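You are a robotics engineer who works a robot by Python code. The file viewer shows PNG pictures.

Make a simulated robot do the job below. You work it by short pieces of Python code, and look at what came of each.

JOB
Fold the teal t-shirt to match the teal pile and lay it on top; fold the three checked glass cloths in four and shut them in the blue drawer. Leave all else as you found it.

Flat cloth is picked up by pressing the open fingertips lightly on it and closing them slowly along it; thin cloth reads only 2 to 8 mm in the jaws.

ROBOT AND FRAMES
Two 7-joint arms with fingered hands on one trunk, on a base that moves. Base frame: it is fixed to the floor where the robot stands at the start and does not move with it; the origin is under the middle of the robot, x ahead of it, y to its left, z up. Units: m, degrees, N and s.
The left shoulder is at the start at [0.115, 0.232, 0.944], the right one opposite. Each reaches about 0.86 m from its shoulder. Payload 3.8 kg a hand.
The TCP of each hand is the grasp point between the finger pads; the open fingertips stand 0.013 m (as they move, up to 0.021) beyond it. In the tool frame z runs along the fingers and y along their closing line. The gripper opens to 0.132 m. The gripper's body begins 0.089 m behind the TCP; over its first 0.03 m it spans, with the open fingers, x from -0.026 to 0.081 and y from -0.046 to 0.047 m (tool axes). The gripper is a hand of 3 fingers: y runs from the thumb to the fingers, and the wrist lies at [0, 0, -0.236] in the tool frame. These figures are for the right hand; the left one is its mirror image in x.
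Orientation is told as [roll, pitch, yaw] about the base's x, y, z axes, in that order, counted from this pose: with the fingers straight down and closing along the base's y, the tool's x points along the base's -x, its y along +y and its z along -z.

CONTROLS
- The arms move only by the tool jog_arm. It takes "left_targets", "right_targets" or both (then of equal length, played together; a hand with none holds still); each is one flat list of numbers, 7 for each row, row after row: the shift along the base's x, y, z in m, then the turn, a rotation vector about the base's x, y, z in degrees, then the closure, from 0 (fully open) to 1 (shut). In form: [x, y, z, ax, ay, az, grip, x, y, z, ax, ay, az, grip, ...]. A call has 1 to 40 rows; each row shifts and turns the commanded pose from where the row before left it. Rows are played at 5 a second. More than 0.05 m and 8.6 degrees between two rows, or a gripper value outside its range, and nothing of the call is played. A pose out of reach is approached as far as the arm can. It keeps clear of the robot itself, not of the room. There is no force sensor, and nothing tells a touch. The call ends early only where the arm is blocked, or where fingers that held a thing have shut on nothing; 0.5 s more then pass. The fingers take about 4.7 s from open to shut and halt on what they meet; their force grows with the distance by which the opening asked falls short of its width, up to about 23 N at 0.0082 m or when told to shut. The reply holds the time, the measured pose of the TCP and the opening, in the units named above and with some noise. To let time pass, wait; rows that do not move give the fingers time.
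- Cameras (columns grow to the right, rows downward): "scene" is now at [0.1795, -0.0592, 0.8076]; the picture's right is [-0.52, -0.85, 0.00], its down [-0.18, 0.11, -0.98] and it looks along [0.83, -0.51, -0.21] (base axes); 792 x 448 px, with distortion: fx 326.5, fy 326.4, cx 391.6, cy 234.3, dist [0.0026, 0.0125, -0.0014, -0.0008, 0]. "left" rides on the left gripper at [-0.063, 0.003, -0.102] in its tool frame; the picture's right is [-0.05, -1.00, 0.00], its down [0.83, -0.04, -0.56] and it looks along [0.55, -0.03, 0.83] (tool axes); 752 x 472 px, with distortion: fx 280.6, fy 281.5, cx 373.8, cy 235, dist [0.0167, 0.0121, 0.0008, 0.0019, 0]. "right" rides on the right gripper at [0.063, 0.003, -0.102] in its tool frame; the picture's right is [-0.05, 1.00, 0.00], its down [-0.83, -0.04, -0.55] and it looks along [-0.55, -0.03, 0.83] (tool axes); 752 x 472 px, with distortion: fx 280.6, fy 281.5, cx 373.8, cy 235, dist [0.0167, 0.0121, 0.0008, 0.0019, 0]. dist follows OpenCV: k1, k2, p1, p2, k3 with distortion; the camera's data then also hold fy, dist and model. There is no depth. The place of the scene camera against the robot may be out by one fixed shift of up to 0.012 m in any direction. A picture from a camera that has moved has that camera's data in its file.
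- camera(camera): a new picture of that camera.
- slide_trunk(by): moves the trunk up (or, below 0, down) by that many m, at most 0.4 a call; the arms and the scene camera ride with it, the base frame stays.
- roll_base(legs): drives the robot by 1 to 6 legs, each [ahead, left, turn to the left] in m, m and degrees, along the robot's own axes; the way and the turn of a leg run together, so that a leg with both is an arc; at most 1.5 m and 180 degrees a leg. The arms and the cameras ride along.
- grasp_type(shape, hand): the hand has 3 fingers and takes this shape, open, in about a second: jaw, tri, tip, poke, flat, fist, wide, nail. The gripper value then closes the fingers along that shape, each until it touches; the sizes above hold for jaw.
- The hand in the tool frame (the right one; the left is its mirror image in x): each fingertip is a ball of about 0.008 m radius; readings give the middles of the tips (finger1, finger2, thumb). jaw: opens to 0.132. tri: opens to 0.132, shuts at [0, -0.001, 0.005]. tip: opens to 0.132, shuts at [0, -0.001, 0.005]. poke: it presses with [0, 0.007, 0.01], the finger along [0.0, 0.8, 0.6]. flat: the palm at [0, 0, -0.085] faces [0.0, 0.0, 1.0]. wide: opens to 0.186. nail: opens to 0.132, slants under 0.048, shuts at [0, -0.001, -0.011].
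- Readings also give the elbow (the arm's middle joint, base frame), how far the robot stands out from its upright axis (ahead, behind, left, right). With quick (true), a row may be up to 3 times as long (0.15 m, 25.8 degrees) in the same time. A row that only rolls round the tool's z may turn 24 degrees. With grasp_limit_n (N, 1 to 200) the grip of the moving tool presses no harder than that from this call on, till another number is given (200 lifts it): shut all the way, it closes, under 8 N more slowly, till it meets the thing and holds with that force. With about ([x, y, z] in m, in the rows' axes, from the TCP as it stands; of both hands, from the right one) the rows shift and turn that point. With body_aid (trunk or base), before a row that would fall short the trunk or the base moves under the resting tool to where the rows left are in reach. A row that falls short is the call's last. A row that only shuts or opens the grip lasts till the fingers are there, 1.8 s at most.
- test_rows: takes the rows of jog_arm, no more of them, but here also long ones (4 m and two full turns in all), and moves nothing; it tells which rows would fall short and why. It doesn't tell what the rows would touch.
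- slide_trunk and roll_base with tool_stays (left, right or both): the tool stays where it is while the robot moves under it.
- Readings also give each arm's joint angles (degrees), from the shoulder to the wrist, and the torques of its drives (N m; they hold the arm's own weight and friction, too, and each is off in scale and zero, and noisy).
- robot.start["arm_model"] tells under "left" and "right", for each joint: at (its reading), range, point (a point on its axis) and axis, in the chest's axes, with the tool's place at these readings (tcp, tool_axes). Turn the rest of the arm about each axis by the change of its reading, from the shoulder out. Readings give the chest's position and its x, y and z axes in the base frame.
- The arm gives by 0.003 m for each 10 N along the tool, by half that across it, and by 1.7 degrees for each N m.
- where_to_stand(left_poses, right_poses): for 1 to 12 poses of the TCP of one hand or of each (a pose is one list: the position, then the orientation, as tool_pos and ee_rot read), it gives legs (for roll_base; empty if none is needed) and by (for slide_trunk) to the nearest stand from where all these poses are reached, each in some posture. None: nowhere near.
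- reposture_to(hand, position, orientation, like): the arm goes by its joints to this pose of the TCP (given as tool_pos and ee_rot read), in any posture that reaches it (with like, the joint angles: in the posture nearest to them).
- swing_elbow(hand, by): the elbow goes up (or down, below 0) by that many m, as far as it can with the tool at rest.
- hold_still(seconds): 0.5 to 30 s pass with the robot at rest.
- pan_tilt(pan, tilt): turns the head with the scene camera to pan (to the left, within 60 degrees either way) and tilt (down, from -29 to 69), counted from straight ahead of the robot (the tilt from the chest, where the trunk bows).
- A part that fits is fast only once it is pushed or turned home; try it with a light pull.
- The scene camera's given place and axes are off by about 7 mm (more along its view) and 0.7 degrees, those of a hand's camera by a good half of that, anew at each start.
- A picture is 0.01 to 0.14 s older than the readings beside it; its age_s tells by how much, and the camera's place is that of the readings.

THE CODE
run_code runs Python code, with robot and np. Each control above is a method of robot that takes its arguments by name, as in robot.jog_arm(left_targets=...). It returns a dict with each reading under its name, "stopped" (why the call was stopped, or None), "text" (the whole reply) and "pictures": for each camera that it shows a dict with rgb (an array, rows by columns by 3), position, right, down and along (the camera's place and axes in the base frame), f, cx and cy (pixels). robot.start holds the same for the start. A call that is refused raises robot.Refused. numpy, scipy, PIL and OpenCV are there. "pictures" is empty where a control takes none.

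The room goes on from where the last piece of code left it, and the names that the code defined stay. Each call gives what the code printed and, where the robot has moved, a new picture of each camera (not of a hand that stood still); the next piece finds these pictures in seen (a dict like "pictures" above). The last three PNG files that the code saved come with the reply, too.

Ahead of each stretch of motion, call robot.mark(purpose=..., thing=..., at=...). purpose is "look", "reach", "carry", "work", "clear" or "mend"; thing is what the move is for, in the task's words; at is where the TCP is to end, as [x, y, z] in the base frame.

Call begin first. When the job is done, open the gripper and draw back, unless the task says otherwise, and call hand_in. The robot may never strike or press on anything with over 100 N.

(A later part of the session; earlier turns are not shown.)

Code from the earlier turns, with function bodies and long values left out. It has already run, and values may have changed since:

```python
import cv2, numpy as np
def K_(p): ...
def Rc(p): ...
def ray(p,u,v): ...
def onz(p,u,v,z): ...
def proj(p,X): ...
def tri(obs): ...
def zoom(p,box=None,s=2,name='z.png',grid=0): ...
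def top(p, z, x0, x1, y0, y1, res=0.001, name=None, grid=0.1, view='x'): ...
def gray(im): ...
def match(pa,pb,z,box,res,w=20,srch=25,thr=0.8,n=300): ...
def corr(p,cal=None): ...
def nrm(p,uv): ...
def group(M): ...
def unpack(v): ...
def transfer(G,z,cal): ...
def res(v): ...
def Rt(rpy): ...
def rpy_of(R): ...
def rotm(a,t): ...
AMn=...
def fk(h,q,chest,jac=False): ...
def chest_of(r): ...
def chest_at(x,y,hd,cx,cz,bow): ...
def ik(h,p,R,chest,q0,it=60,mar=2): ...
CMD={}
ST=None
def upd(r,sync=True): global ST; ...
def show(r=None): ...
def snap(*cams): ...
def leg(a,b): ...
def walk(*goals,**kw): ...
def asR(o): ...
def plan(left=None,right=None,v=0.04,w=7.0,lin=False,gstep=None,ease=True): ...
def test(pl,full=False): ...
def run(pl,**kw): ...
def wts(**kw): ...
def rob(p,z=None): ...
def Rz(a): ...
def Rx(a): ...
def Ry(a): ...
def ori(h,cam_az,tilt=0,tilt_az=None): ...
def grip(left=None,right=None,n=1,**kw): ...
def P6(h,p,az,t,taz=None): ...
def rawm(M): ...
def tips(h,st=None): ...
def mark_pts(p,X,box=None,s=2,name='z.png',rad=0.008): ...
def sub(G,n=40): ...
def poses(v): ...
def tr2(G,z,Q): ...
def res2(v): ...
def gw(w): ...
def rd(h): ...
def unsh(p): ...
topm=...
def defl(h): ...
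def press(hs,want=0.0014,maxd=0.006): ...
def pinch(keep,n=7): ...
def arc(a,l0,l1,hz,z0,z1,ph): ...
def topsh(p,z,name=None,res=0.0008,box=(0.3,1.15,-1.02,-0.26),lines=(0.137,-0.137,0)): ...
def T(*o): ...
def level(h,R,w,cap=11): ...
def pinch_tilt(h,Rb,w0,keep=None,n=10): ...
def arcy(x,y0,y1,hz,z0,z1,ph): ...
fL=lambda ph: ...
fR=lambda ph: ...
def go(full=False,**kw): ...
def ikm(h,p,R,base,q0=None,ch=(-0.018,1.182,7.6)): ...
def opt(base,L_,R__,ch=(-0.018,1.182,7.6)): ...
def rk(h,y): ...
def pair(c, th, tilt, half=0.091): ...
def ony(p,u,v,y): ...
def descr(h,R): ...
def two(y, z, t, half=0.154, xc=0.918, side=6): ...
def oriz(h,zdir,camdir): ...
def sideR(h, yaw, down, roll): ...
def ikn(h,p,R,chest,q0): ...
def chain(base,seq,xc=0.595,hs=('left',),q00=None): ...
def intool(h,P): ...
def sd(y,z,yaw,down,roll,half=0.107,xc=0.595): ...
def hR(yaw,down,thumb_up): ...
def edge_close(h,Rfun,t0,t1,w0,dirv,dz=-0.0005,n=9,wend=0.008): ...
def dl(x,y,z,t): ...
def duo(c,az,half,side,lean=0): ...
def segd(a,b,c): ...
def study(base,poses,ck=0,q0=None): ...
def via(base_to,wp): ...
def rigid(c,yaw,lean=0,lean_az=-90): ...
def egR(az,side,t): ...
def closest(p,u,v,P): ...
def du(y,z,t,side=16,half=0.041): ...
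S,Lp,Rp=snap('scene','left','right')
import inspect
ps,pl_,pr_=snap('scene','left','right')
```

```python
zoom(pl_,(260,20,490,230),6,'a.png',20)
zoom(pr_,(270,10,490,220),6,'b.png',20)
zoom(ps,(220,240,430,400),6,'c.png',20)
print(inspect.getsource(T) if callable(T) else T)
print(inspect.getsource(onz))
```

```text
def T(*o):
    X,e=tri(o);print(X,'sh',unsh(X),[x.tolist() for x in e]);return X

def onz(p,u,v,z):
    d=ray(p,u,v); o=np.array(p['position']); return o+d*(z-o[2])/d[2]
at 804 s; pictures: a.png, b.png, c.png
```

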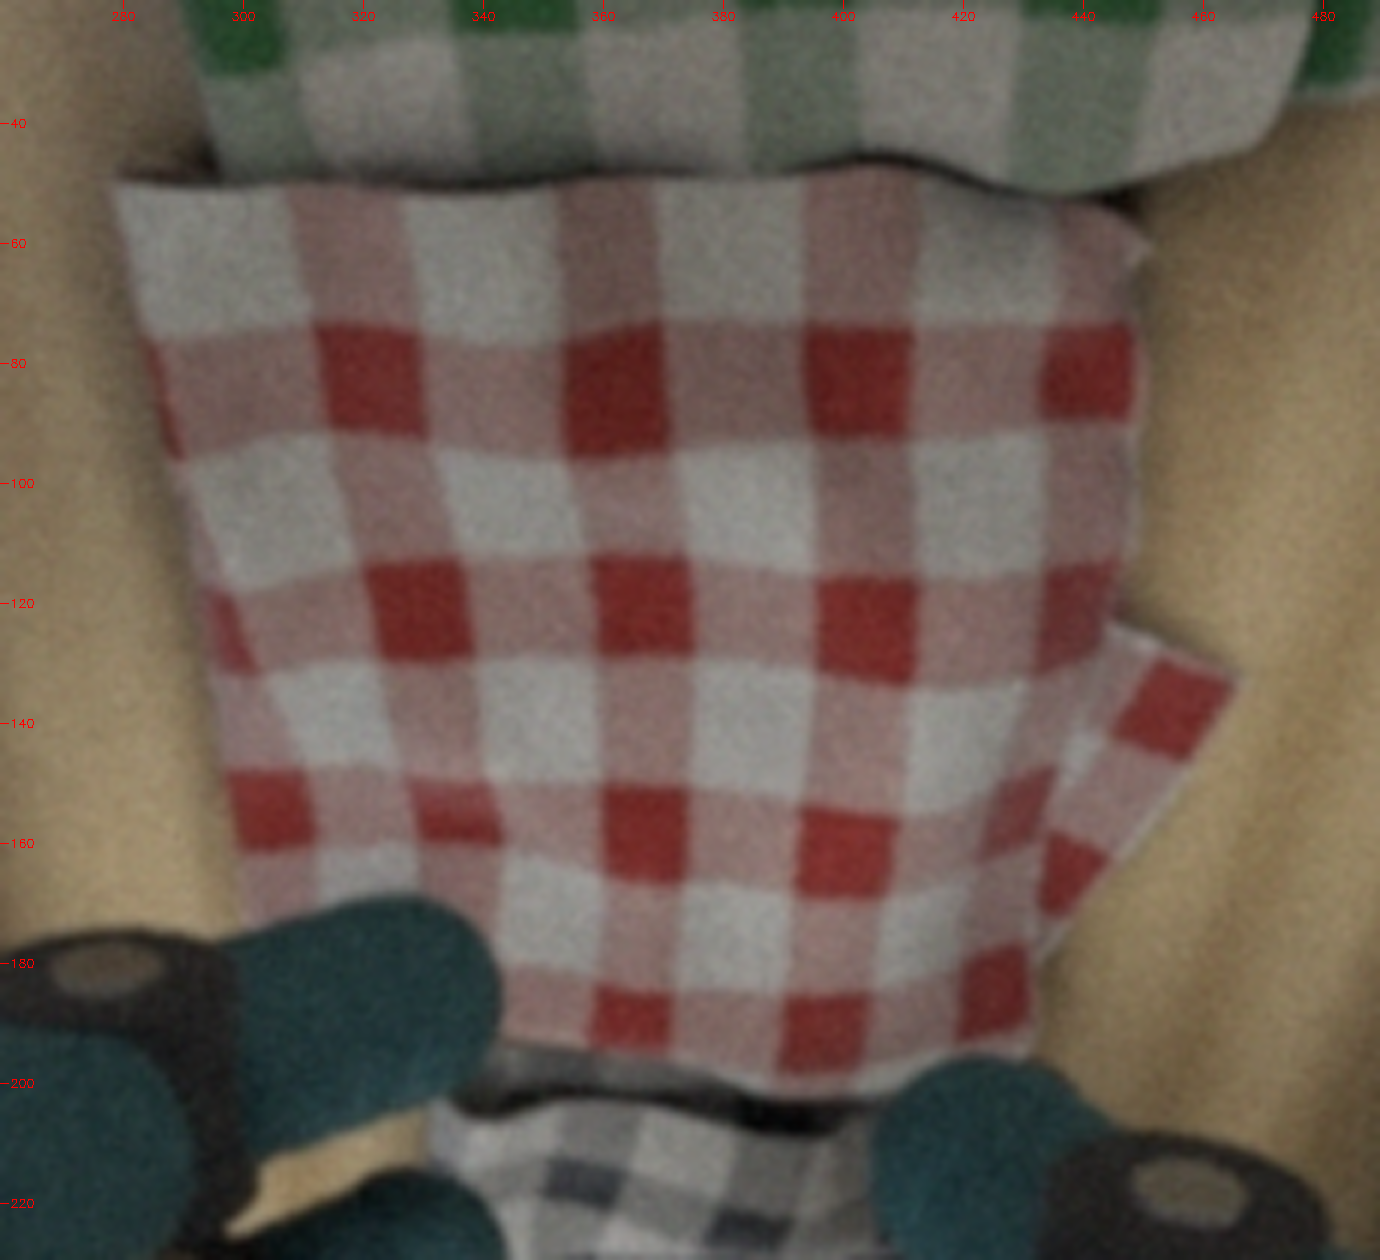

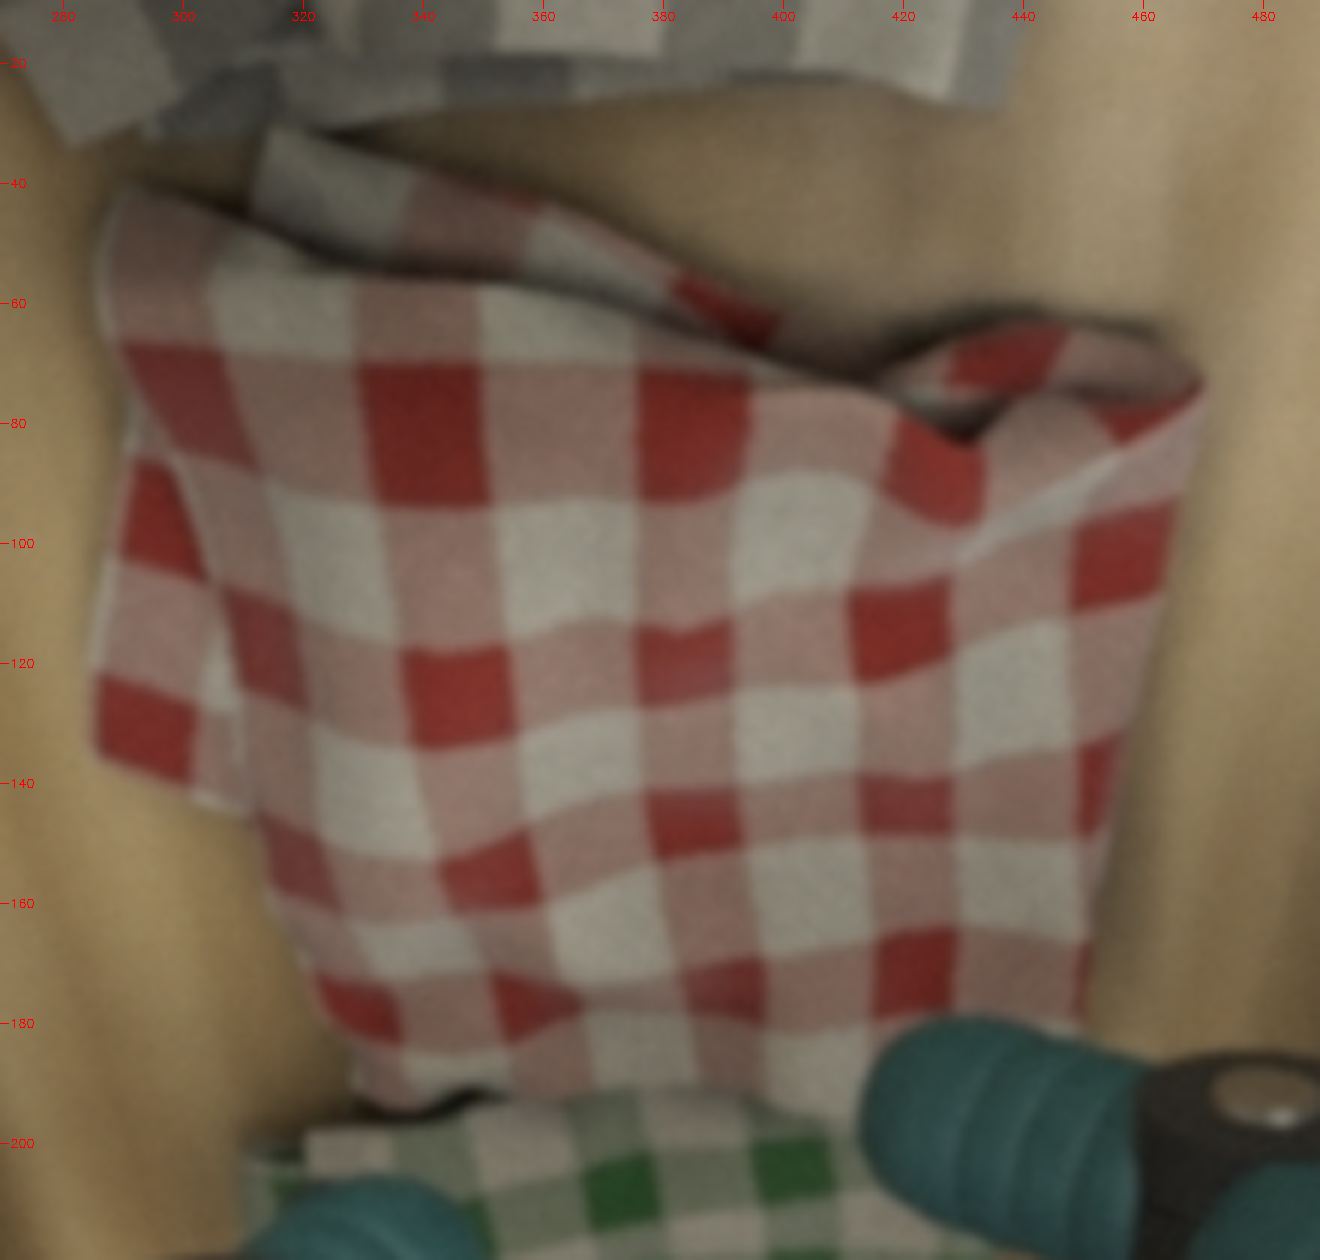

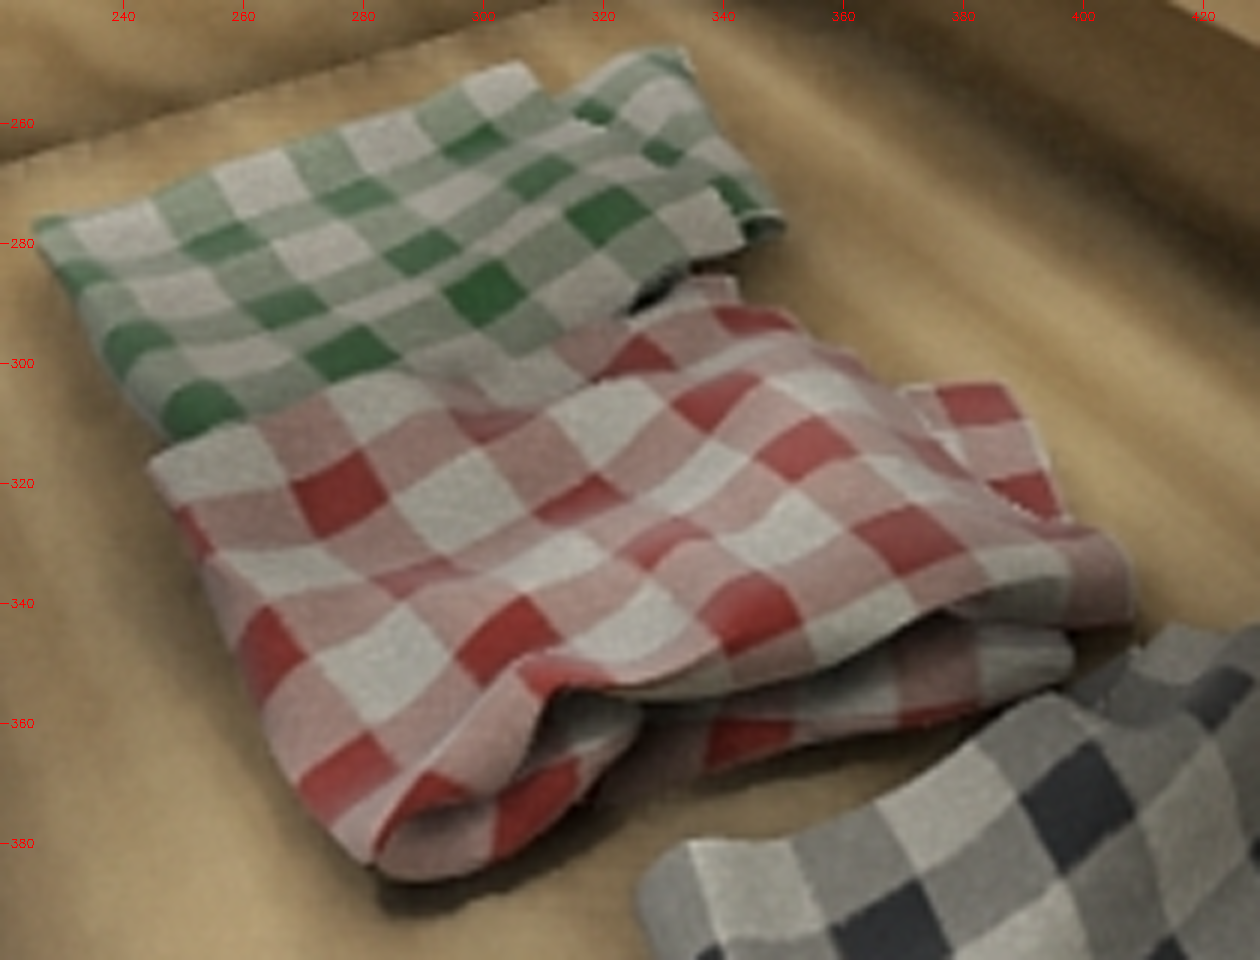

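```python
import linecache
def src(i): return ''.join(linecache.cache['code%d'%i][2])
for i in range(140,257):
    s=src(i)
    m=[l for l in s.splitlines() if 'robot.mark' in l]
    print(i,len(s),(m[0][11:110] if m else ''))
```

```text
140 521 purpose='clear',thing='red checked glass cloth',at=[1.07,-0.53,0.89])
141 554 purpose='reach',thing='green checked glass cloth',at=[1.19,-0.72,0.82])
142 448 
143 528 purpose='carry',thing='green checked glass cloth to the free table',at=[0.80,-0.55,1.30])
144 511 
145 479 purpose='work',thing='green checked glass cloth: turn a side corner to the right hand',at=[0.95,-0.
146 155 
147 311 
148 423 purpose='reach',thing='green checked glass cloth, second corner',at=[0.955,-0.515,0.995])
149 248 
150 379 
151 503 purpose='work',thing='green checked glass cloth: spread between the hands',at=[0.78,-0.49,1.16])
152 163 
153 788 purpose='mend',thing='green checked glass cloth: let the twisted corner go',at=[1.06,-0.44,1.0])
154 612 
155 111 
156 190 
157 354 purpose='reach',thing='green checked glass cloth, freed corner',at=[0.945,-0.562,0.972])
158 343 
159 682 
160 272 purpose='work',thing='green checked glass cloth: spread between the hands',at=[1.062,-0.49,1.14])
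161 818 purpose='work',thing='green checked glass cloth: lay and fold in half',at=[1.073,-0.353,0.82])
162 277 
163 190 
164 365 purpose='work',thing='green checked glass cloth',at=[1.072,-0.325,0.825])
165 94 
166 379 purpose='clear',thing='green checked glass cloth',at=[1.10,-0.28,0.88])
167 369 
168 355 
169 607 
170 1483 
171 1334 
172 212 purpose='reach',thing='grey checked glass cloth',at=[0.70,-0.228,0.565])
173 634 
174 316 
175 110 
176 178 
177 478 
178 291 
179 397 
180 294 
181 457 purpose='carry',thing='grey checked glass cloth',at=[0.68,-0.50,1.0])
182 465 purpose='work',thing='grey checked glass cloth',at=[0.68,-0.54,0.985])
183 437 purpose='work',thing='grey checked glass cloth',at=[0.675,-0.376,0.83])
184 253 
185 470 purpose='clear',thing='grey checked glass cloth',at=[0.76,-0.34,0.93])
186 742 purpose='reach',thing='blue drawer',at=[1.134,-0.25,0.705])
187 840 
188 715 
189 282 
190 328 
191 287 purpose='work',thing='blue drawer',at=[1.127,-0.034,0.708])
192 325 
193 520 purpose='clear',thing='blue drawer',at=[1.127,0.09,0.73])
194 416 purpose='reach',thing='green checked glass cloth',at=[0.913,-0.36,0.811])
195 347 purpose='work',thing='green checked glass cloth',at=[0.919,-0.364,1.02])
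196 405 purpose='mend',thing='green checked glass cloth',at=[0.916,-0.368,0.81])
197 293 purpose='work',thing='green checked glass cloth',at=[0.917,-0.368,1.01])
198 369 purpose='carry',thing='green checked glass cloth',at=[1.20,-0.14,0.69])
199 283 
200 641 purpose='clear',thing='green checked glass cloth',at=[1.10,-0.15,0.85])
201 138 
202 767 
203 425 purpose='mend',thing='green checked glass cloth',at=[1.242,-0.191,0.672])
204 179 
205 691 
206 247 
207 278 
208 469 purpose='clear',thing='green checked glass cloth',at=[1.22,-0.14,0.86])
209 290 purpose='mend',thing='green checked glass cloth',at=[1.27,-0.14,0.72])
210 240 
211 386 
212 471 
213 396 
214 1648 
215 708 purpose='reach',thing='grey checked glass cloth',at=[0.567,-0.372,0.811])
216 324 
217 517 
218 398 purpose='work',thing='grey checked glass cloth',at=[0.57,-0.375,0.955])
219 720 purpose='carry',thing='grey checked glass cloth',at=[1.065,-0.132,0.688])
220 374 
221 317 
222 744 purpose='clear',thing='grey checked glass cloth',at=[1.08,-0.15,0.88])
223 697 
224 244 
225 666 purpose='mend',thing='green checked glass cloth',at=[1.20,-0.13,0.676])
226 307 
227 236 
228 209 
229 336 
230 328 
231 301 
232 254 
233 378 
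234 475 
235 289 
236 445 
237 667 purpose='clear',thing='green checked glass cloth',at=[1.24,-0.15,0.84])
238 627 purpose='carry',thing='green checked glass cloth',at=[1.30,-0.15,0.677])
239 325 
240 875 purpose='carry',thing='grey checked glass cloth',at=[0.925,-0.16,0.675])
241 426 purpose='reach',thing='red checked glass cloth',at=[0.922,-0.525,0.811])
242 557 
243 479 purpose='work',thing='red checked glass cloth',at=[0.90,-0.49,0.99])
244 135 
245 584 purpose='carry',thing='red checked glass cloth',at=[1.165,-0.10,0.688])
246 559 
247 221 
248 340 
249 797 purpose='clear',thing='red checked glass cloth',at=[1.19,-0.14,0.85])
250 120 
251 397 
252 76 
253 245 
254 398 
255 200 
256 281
at 804 s; pictures: none, as the robot has not moved
```

```python
F=T((ps,244,316.5),(pl_,278,50))
a=T((ps,267,328),(pl_,331,91.5)); 
print('row2/3 front edge',T((ps,255,332),(pl_,290,95)), T((ps,255,332),(pr_,450,166)))
print('green front corner',onz(pl_,296,49,0.672),onz(ps,247,312,0.668))
def egRr(az,side,t): return Rz(az+90)@Ry(-t)@Rz(-(az+90))@ori('right',az,side,az+180)
show()
print([ (j['range']) for j in robot.start['arm_model']['right']['joints']] if 'joints' in robot.start['arm_model']['right'] else AMn['right']['rng'])
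base=ST['robot x, y, heading'];ch=chest_of(ST)
q=np.array(ST['right_joint angles'])
for nm,p,R in [('pick165',(1.18,-0.08,0.675),egRr(165,6,3)),('pick155',(1.18,-0.08,0.675),egRr(155,6,3)),('pick180',(1.18,-0.08,0.675),egRr(180,6,3)),('up',(1.08,-0.13,1.02),egRr(180,35,0)),('up2',(1.06,-0.04,0.93),egRr(180,35,0)),('back',(1.06,-0.22,0.80),egRr(180,35,28)),('end',(1.06,-0.09,0.69),egRr(180,30,22))]:
    q1,e,m,pts=ikn('right',p,R,ch,q);print(nm,'e %.3f m %.0f'%(e,m),np.round(q1).astype(int).tolist(),np.round(pts[3],2),'cam',np.round(np.array(p)+R@[0.085,0,-0.11],3))
q=np.array(ST['left_joint angles'])
for nm,p,R in [('wait',(1.28,-0.15,0.90),egR(0,25,0)),('AB',(1.12,-0.13,0.88),egR(0,70,0)),('up2',(1.185,-0.04,0.93),egR(0,35,0)),('back',(1.185,-0.22,0.80),egR(0,35,28)),('end',(1.185,-0.09,0.69),egR(0,30,22))]:
    q1,e,m,pts=ikn('left',p,R,ch,q);print(nm,'e %.3f m %.0f'%(e,m),np.round(q1).astype(int).tolist(),np.round(pts[3],2),'cam',np.round(np.array(p)+R@[-0.085,0,-0.11],3))
```

```text
[ 1.206  -0.069   0.6779] sh [0.8421 0.3936] [[-0.4, 0.0], [0.7, 0.2]]
[ 1.1734 -0.099   0.6672] sh [0.8093 0.3638] [[8.2, -1.9], [-10.9, -3.3]]
[ 1.1689 -0.0714  0.675 ] sh [0.805  0.3914] [[-0.4, 0.0], [0.5, 0.1]]
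[ 1.1562 -0.0696  0.6846] sh [0.7923 0.3932] [[0.3, 0.1], [0.2, 0.3]]
row2/3 front edge [ 1.1689 -0.0714  0.675 ] [ 1.1562 -0.0696  0.6846]
green front corner [ 1.206  -0.0824  0.672 ] [ 1.2272 -0.0782  0.668 ]
left [1.1936, -0.1498, 0.8605] [0.2, 14.2, 0.0] w 0.0279 q [98.2, 45.1, -62.6, 60.2, -84.3, 95.5, -12.0] elb [1.157, 0.133, 1.082]
right [1.0623, -0.1492, 0.8604] [-0.1, -14.1, 0.2] w 0.0279 q [112.8, 34.2, -82.8, 95.0, -97.4, 71.4, 135.2] elb [0.7692, -0.3279, 1.1321]
t 803.9 base [0.6414, 0.1311, -41.9] out [0.7, 0.28, 0.41, 0.32] chest [0.6678, 0.1114, 1.1074] bow 23.0 trunk [-0.407, 0.075]
[[ -66.  170.]
 [ -23.  147.]
 [-147.  147.]
 [   2.  144.]
 [-164.  164.]
 [-115.  115.]
 [-172.  172.]]
pick165 e 0.014 m 5 [102, -18, -86, 11, -98, 64, 116] [ 0.85 -0.08  1.01] cam [ 1.089 -0.05   0.775]
pick155 e 0.016 m 5 [102, -18, -87, 11, -97, 65, 127] [ 0.85 -0.08  1.01] cam [ 1.095 -0.035  0.775]
pick180 e 0.012 m 6 [102, -17, -84, 11, -97, 64, 100] [ 0.85 -0.08  1.01] cam [ 1.084 -0.075  0.775]
up e 0.000 m 30 [111, 38, -59, 108, -110, 82, 142] [ 0.75 -0.35  1.14] cam [ 0.947 -0.13   1.061]
up2 e 0.000 m 21 [97, 21, -59, 115, -131, 93, 151] [ 0.79 -0.29  1.03] cam [ 0.927 -0.04   0.971]
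back e 0.000 m 15 [101, 36, -91, 110, -149, 78, 149] [ 0.74 -0.35  1.06] cam [ 0.927 -0.201  0.837]
end e 0.000 m 12 [91, 14, -94, 94, -152, 81, 156] [ 0.79 -0.25  0.97] cam [ 0.931 -0.07   0.739]
wait e 0.021 m 9 [110, 33, -73, 11, -73, 104, -44] [1.11 0.06 1.12] cam [ 1.404 -0.15   0.964]
AB e 0.011 m 0 [102, 34, -113, 23, 0, 115, -38] [1.12 0.08 1.06] cam [ 1.252 -0.13   0.838]
up2 e 0.000 m 25 [121, 64, -111, 67, -32, 90, -31] [1.17 0.21 1.2 ] cam [ 1.318 -0.04   0.971]
back e 0.000 m 23 [93, 32, -62, 25, -59, 85, -52] [1.12 0.09 1.03] cam [ 1.318 -0.201  0.837]
end e 0.000 m 44 [73, 51, -61, 59, -66, 71, -45] [1.16 0.23 0.98] cam [ 1.314 -0.07   0.739]
at 804 s; pictures: none, as the robot has not moved
```

```python
robot.mark(purpose='mend',thing='red checked glass cloth: take its front corner to refold it',at=[1.176,-0.076,0.676])
g=gw(0.044)
Rg=egRr(170,15,3)
ok=go(left=[((1.245,-0.12,0.885),egR(0,17,0),gw(0.04)),((1.262,-0.11,0.90),egR(0,20,0),gw(0.05))],
      right=[((1.135,-0.095,0.80),egRr(174,15,2),g),((1.172,-0.076,0.725),Rg,g)],v=[0.035,0.025],full=True)
S,Rp=snap('scene','right')
print(tips('right'));show()
topm(Rp,0.675,(1.08,1.28,-0.18,0.01),0.0002,tips('right'),'t.png')
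```

```text
8 rows; every row is in reach
left fingertips at the last pose, as now bent (base frame): [[1.272, -0.088, 0.892], [1.249, -0.088, 0.9], [1.261, -0.133, 0.897]]
right fingertips at the last pose, as now bent (base frame): [[1.166, -0.052, 0.717], [1.189, -0.056, 0.723], [1.169, -0.098, 0.723]]
[[ 1.1658 -0.0441  0.7162]
 [ 1.1889 -0.0485  0.7219]
 [ 1.1669 -0.1068  0.7235]]
left [1.2618, -0.11, 0.9003] [-0.1, 20.0, -0.1] w 0.0491 q [103.1, 44.5, -61.9, 37.2, -81.5, 104.6, -31.0] elb [1.153, 0.1211, 1.107]
right [1.1714, -0.0751, 0.7257] [-3.0, -14.9, -9.3] w 0.043 q [105.8, -1.3, -88.5, 47.3, -104.7, 64.1, 134.2] elb [0.852, -0.1688, 1.0399]
t 806.0 base [0.6414, 0.1311, -41.9] out [0.74, 0.28, 0.39, 0.32] chest [0.6677, 0.1112, 1.1074] bow 23.0 trunk [-0.407, 0.075]
at 806 s; pictures: scene, right, left, t.png
```

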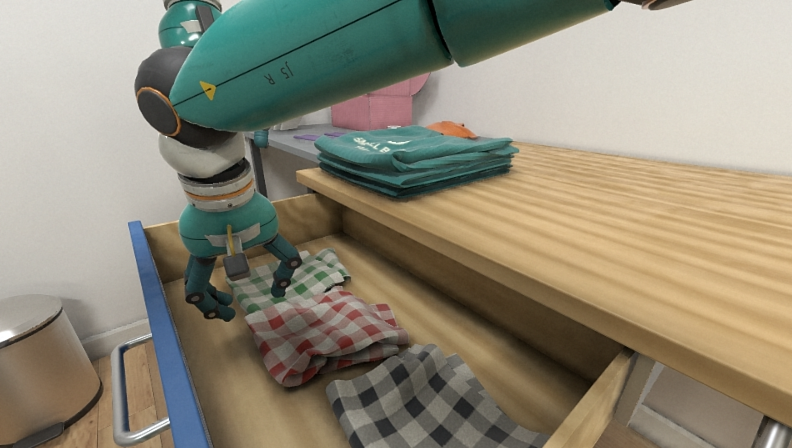

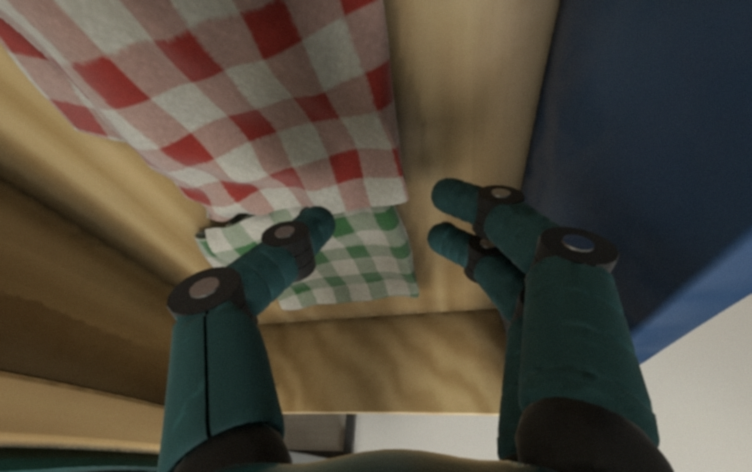

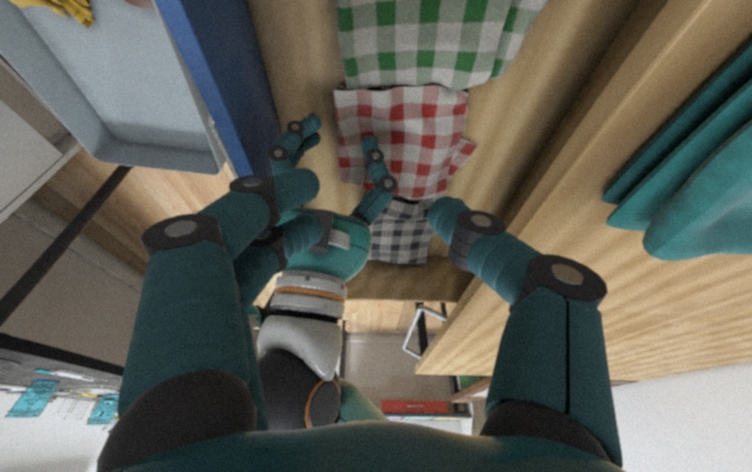

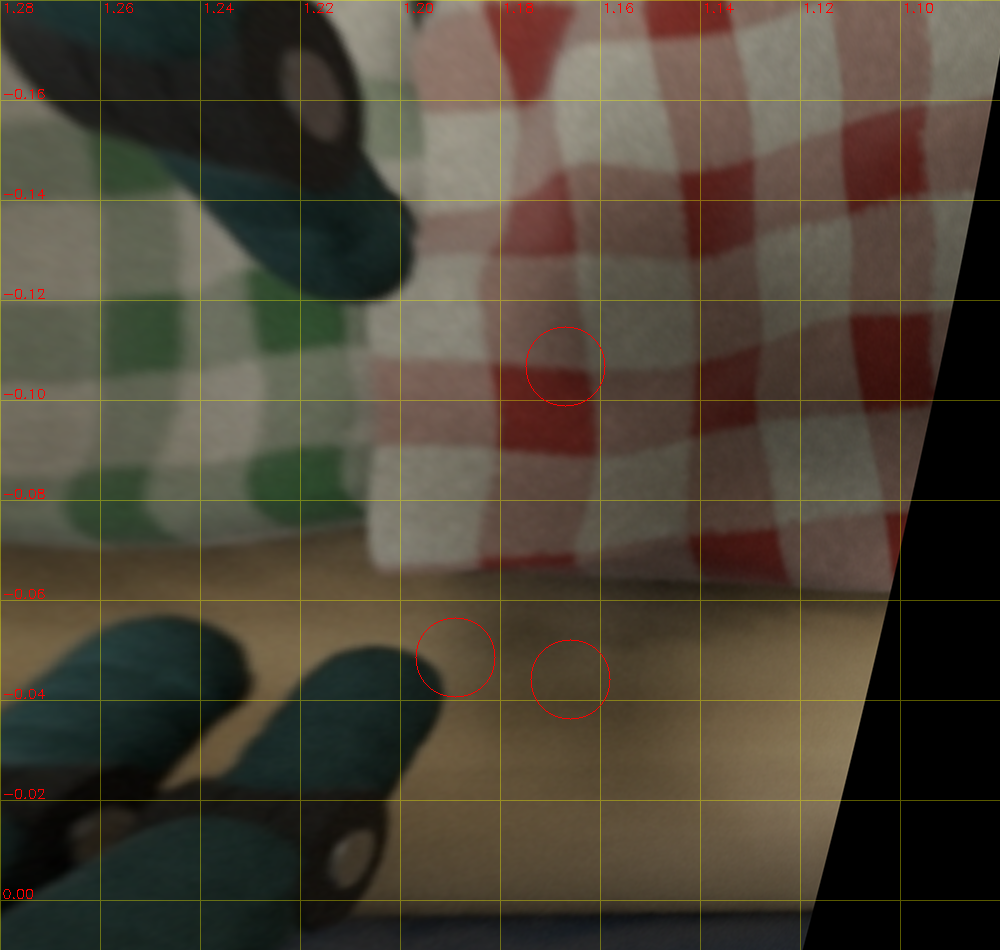

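```python
ok=go(right=[((1.178,-0.075,0.695),egRr(170,14,2)),((1.179,-0.075,0.6785),egRr(170,14,1.5))],v=[0.018,0.007],full=True)
if ok:
    press(['right'],want=0.002,maxd=0.006);print(tips('right'))
    edge_close('right',lambda t:egRr(170,14,t),1.5,6,0.044,[np.cos(np.radians(260)),np.sin(np.radians(260)),0],dz=-0.0005,wend=0.01)
S,Lp,Rp=snap('scene','left','right')
zoom(S,(170,220,420,400),5,'s0.png',20)
```

```text
6 rows; every row is in reach
right fingertips at the last pose, as now bent (base frame): [[1.174, -0.043, 0.671], [1.197, -0.047, 0.676], [1.175, -0.105, 0.676]]
defl {'right': (np.float64(0.6785), np.float64(0.0002))}
defl {'right': (np.float64(0.676), np.float64(0.0014))}
defl {'right': (np.float64(0.6748), np.float64(0.0022))}
[[ 1.1738 -0.0441  0.668 ]
 [ 1.1967 -0.0474  0.6737]
 [ 1.1747 -0.1057  0.6739]]
right cmd [ 1.176  -0.0917  0.6743] meas [1.1761, -0.0912, 0.6747] [-6.2, -13.8, -8.5] w 0.0055 tq [18.72, 1.89, 2.37, 0.35, -0.33, -0.12, 0.12] tips [[0.0126, 0.006, 0.0034], [-0.0123, 0.0073, 0.0041], [0.0005, -0.0045, 0.0015]]
at 811 s; pictures: scene, right, s0.png
```

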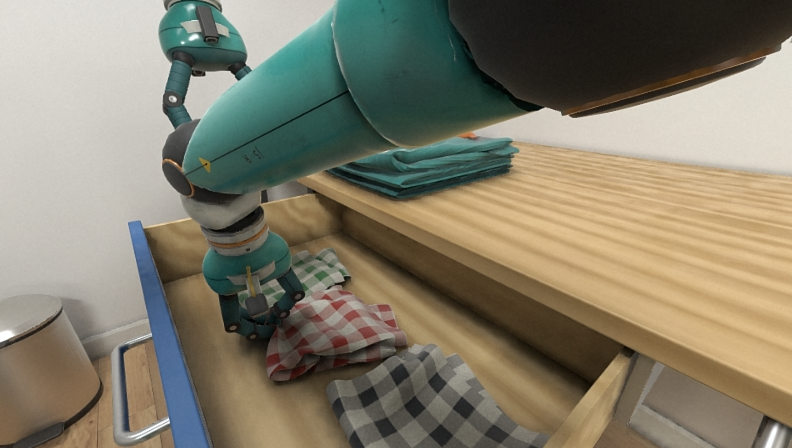

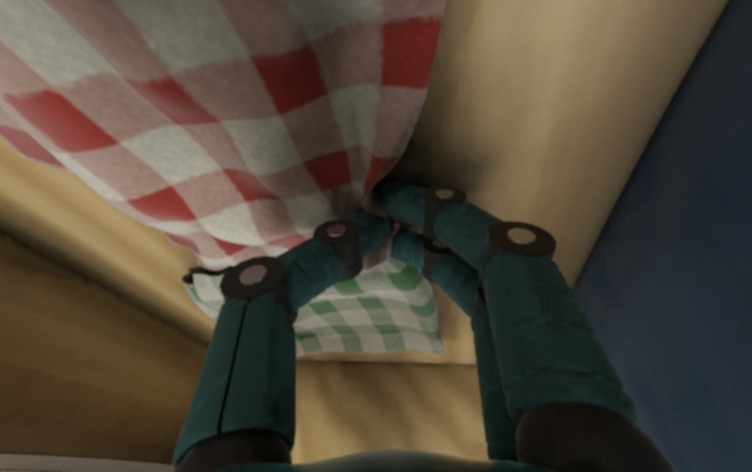

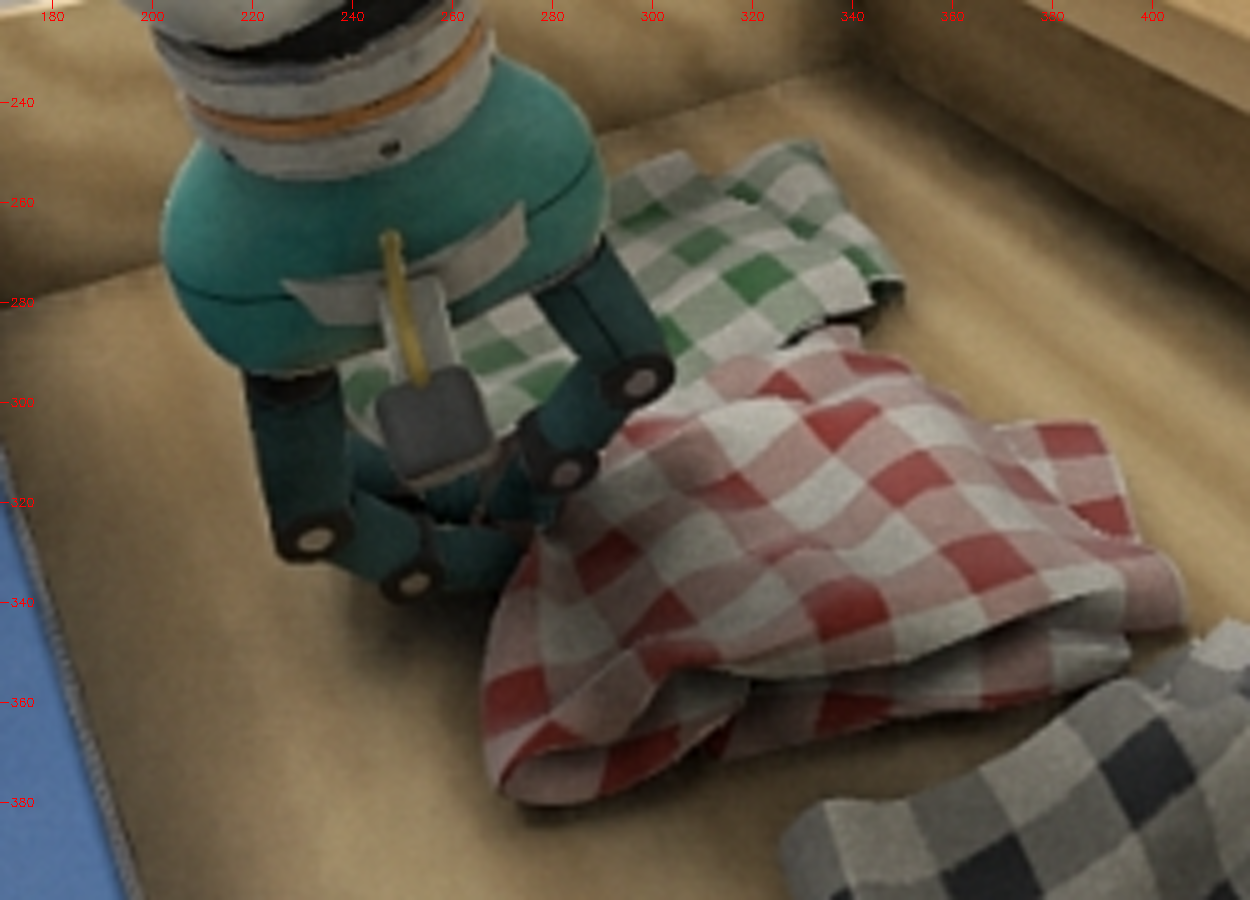

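```python
robot.mark(purpose='mend',thing='red checked glass cloth: lift it so the off-centre fold falls open',at=[1.08,-0.135,1.03])
ok=go(right=[((1.170,-0.093,0.70),egRr(170,15,5)),((1.14,-0.11,0.79),egRr(172,20,2)),((1.115,-0.125,0.90),egRr(176,27,0)),((1.08,-0.135,1.03),egRr(180,35,0))],v=[0.008,0.02,0.028,0.03],full=True)
rd('right')
if ok: upd(robot.pan_tilt(pan=12,tilt=8),sync=False)
S,Lp,Rp=snap('scene','left','right')
zoom(S,None,2,'s0.png',20)
```

```text
18 rows; every row is in reach
right fingertips at the last pose, as now bent (base frame): [[1.072, -0.128, 1.021], [1.092, -0.127, 1.034], [1.081, -0.139, 1.03]]
right cmd [ 1.08  -0.135  1.03 ] meas [1.0799, -0.1349, 1.0309] [0.2, -34.9, 0.0] w 0.0043 tq [17.82, 4.09, 5.88, -1.34, -0.48, -0.36, 0.16] tips [[0.0126, 0.006, 0.0034], [-0.0123, 0.0073, 0.0041], [0.0005, -0.0045, 0.0015]]
at 817 s; pictures: scene, right, s0.png
```

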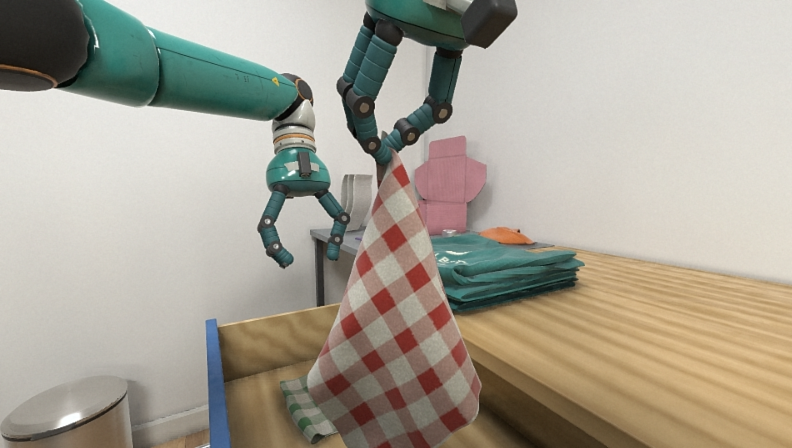

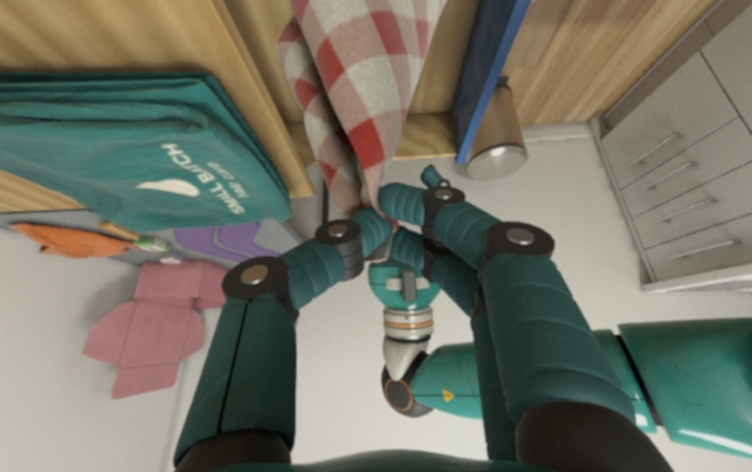

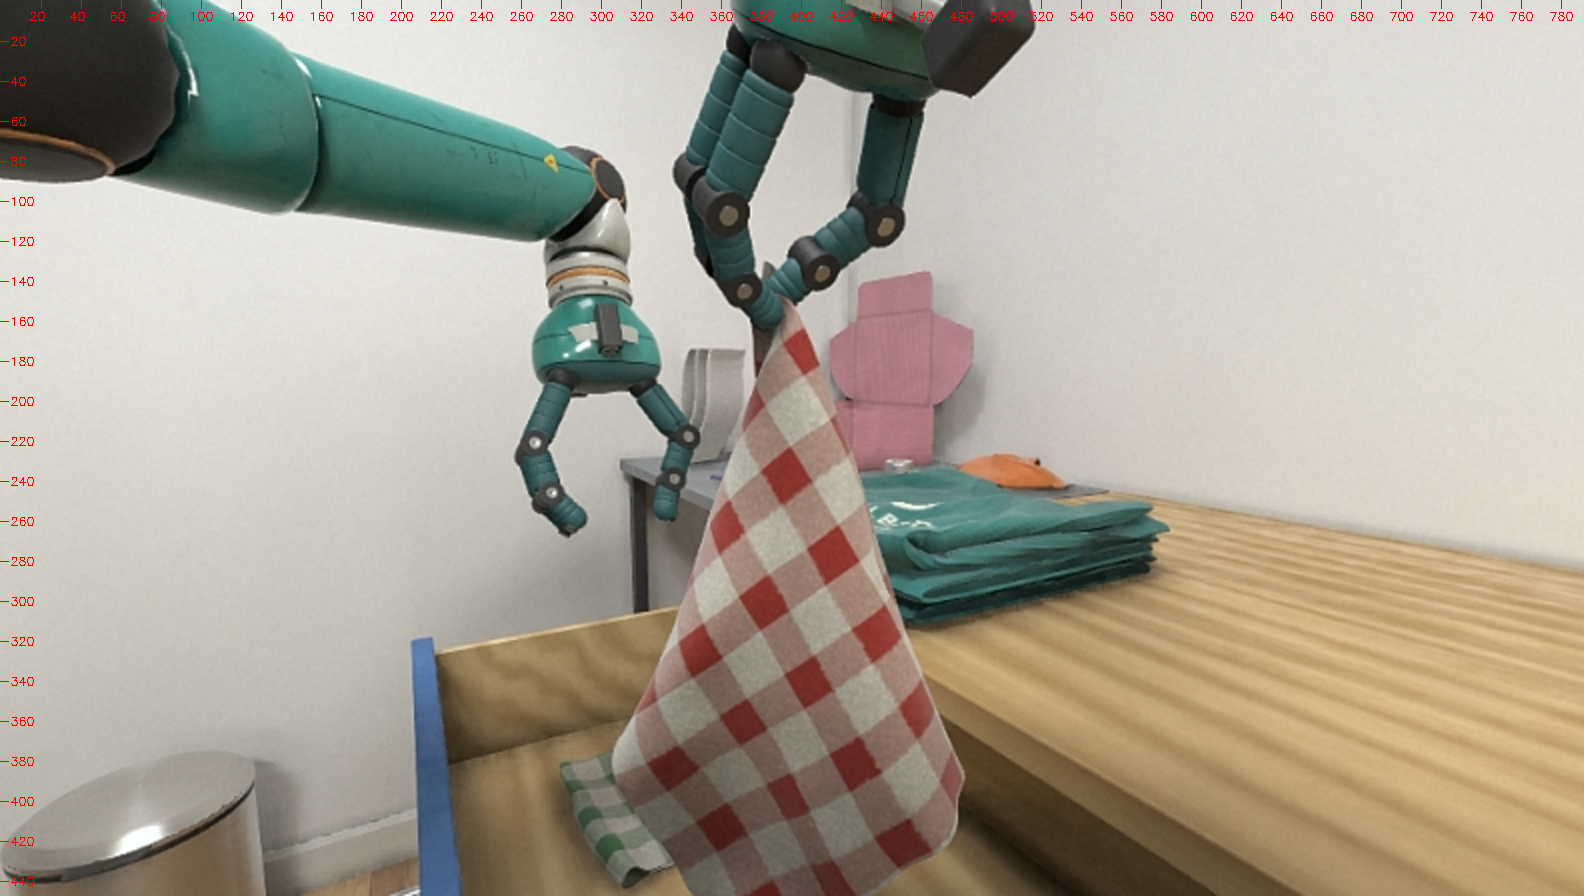

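```python
upd(robot.pan_tilt(pan=12,tilt=24),sync=False)
S,Lp,Rp=snap('scene','left','right')
zoom(S,(240,30,560,448),3,'s0.png',20);zoom(Lp,None,2,'l0.png',20)
```

```text
at 822 s; pictures: scene, s0.png, l0.png
```

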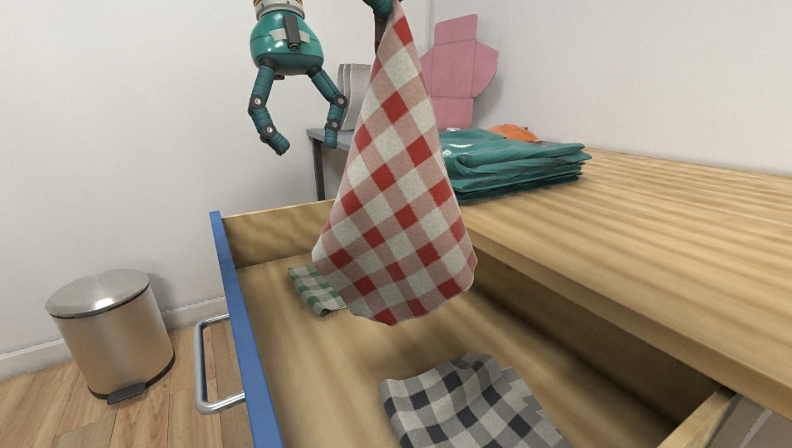

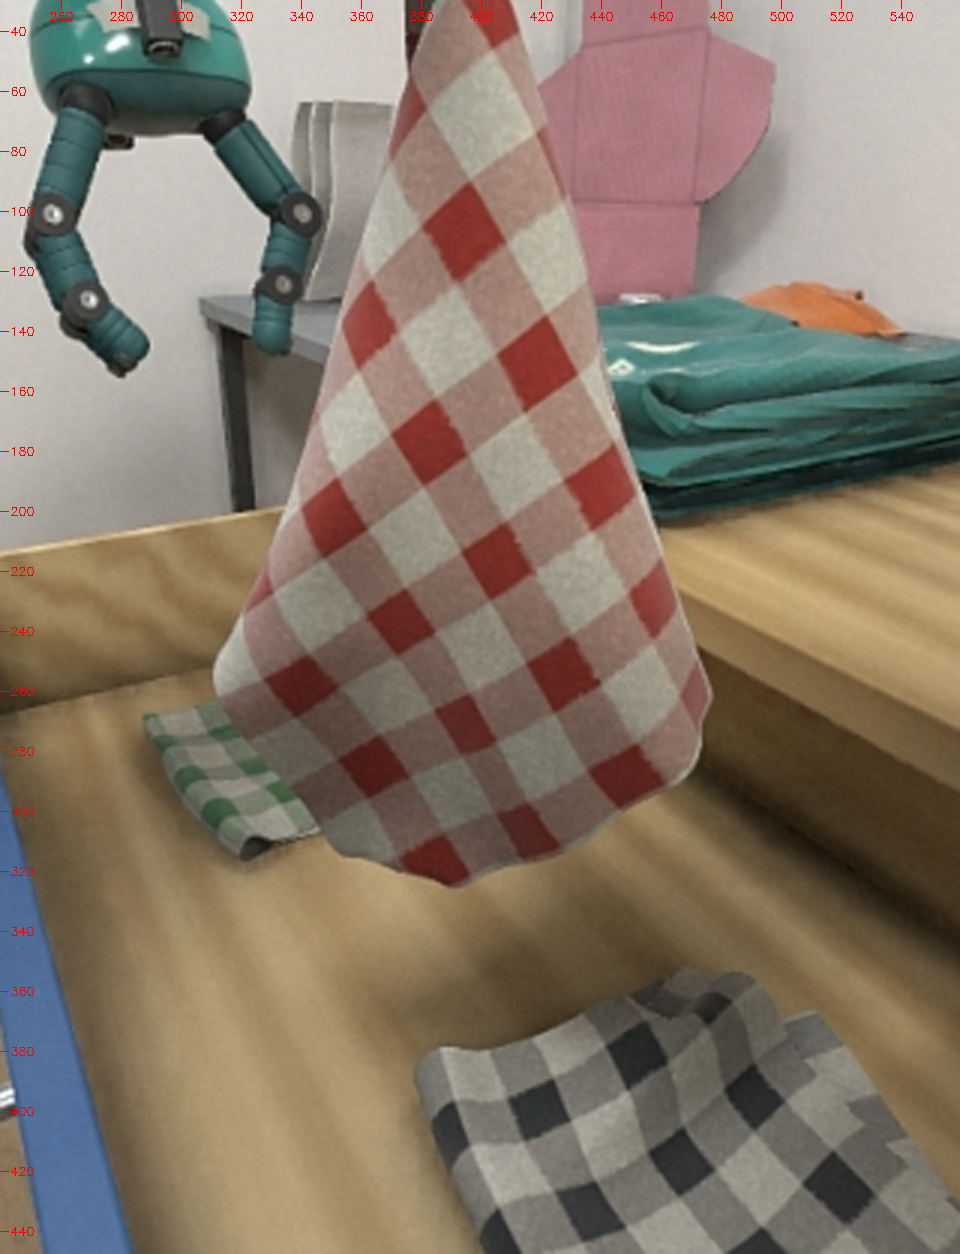

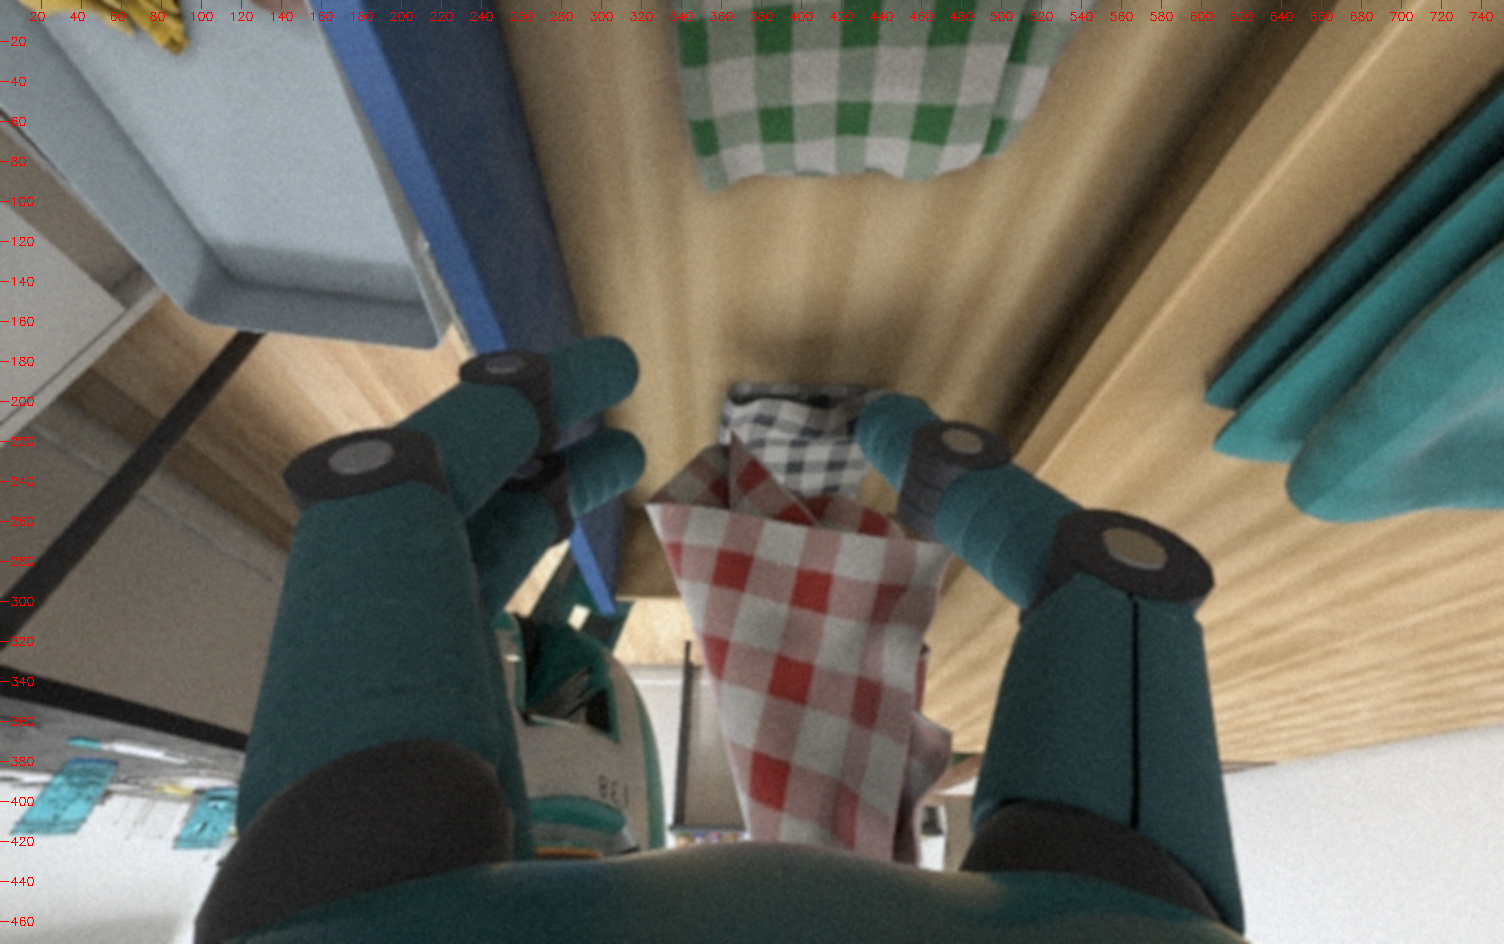

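```python
zoom(Lp,(300,190,500,440),5,'l0.png',20);zoom(Rp,(250,0,470,280),4,'r0.png',20)
print(S['position'],Lp['position'],Rp['position'])
P1=T((S,311,255),(Lp,323,252))
P2=T((S,476,262),(Lp,462,325))
for x in (1.04,1.06,1.08,1.10,1.12):
    o=np.array(S['position']);d=ray(S,388,325);print(x,o+d*(x-o[0])/d[0],end=' ')
    o=np.array(Lp['position']);d=ray(Lp,365,217);print(o+d*(x-o[0])/d[0],end=' ')
    d=ray(Lp,473,272);print(o+d*(x-o[0])/d[0])
```

```text
[0.8096 0.0124 0.9705] [ 1.3614 -0.1087  0.9831] [ 0.9614 -0.1357  1.0809]
[ 1.0973 -0.061   0.8165] sh [0.7334 0.4022] [[0.5, -0.1], [-0.5, -0.1]]
[ 1.0077 -0.2156  0.8387] sh [0.643  0.2481] [[18.8, -26.0], [-17.3, -18.9]]
1.04 [ 1.04   -0.116   0.7481] [ 1.04   -0.1061  0.7173] [ 1.04   -0.2498  0.8043]
1.06 [ 1.06   -0.1272  0.7287] [ 1.06   -0.1062  0.7338] [ 1.06   -0.241   0.8154]
1.08 [ 1.08   -0.1383  0.7094] [ 1.08   -0.1064  0.7504] [ 1.08   -0.2322  0.8265]
1.1 [ 1.1    -0.1495  0.6901] [ 1.1    -0.1066  0.7669] [ 1.1    -0.2235  0.8377]
1.12 [ 1.12   -0.1606  0.6708] [ 1.12   -0.1067  0.7835] [ 1.12   -0.2147  0.8488]
at 822 s; pictures: l0.png, r0.png
```

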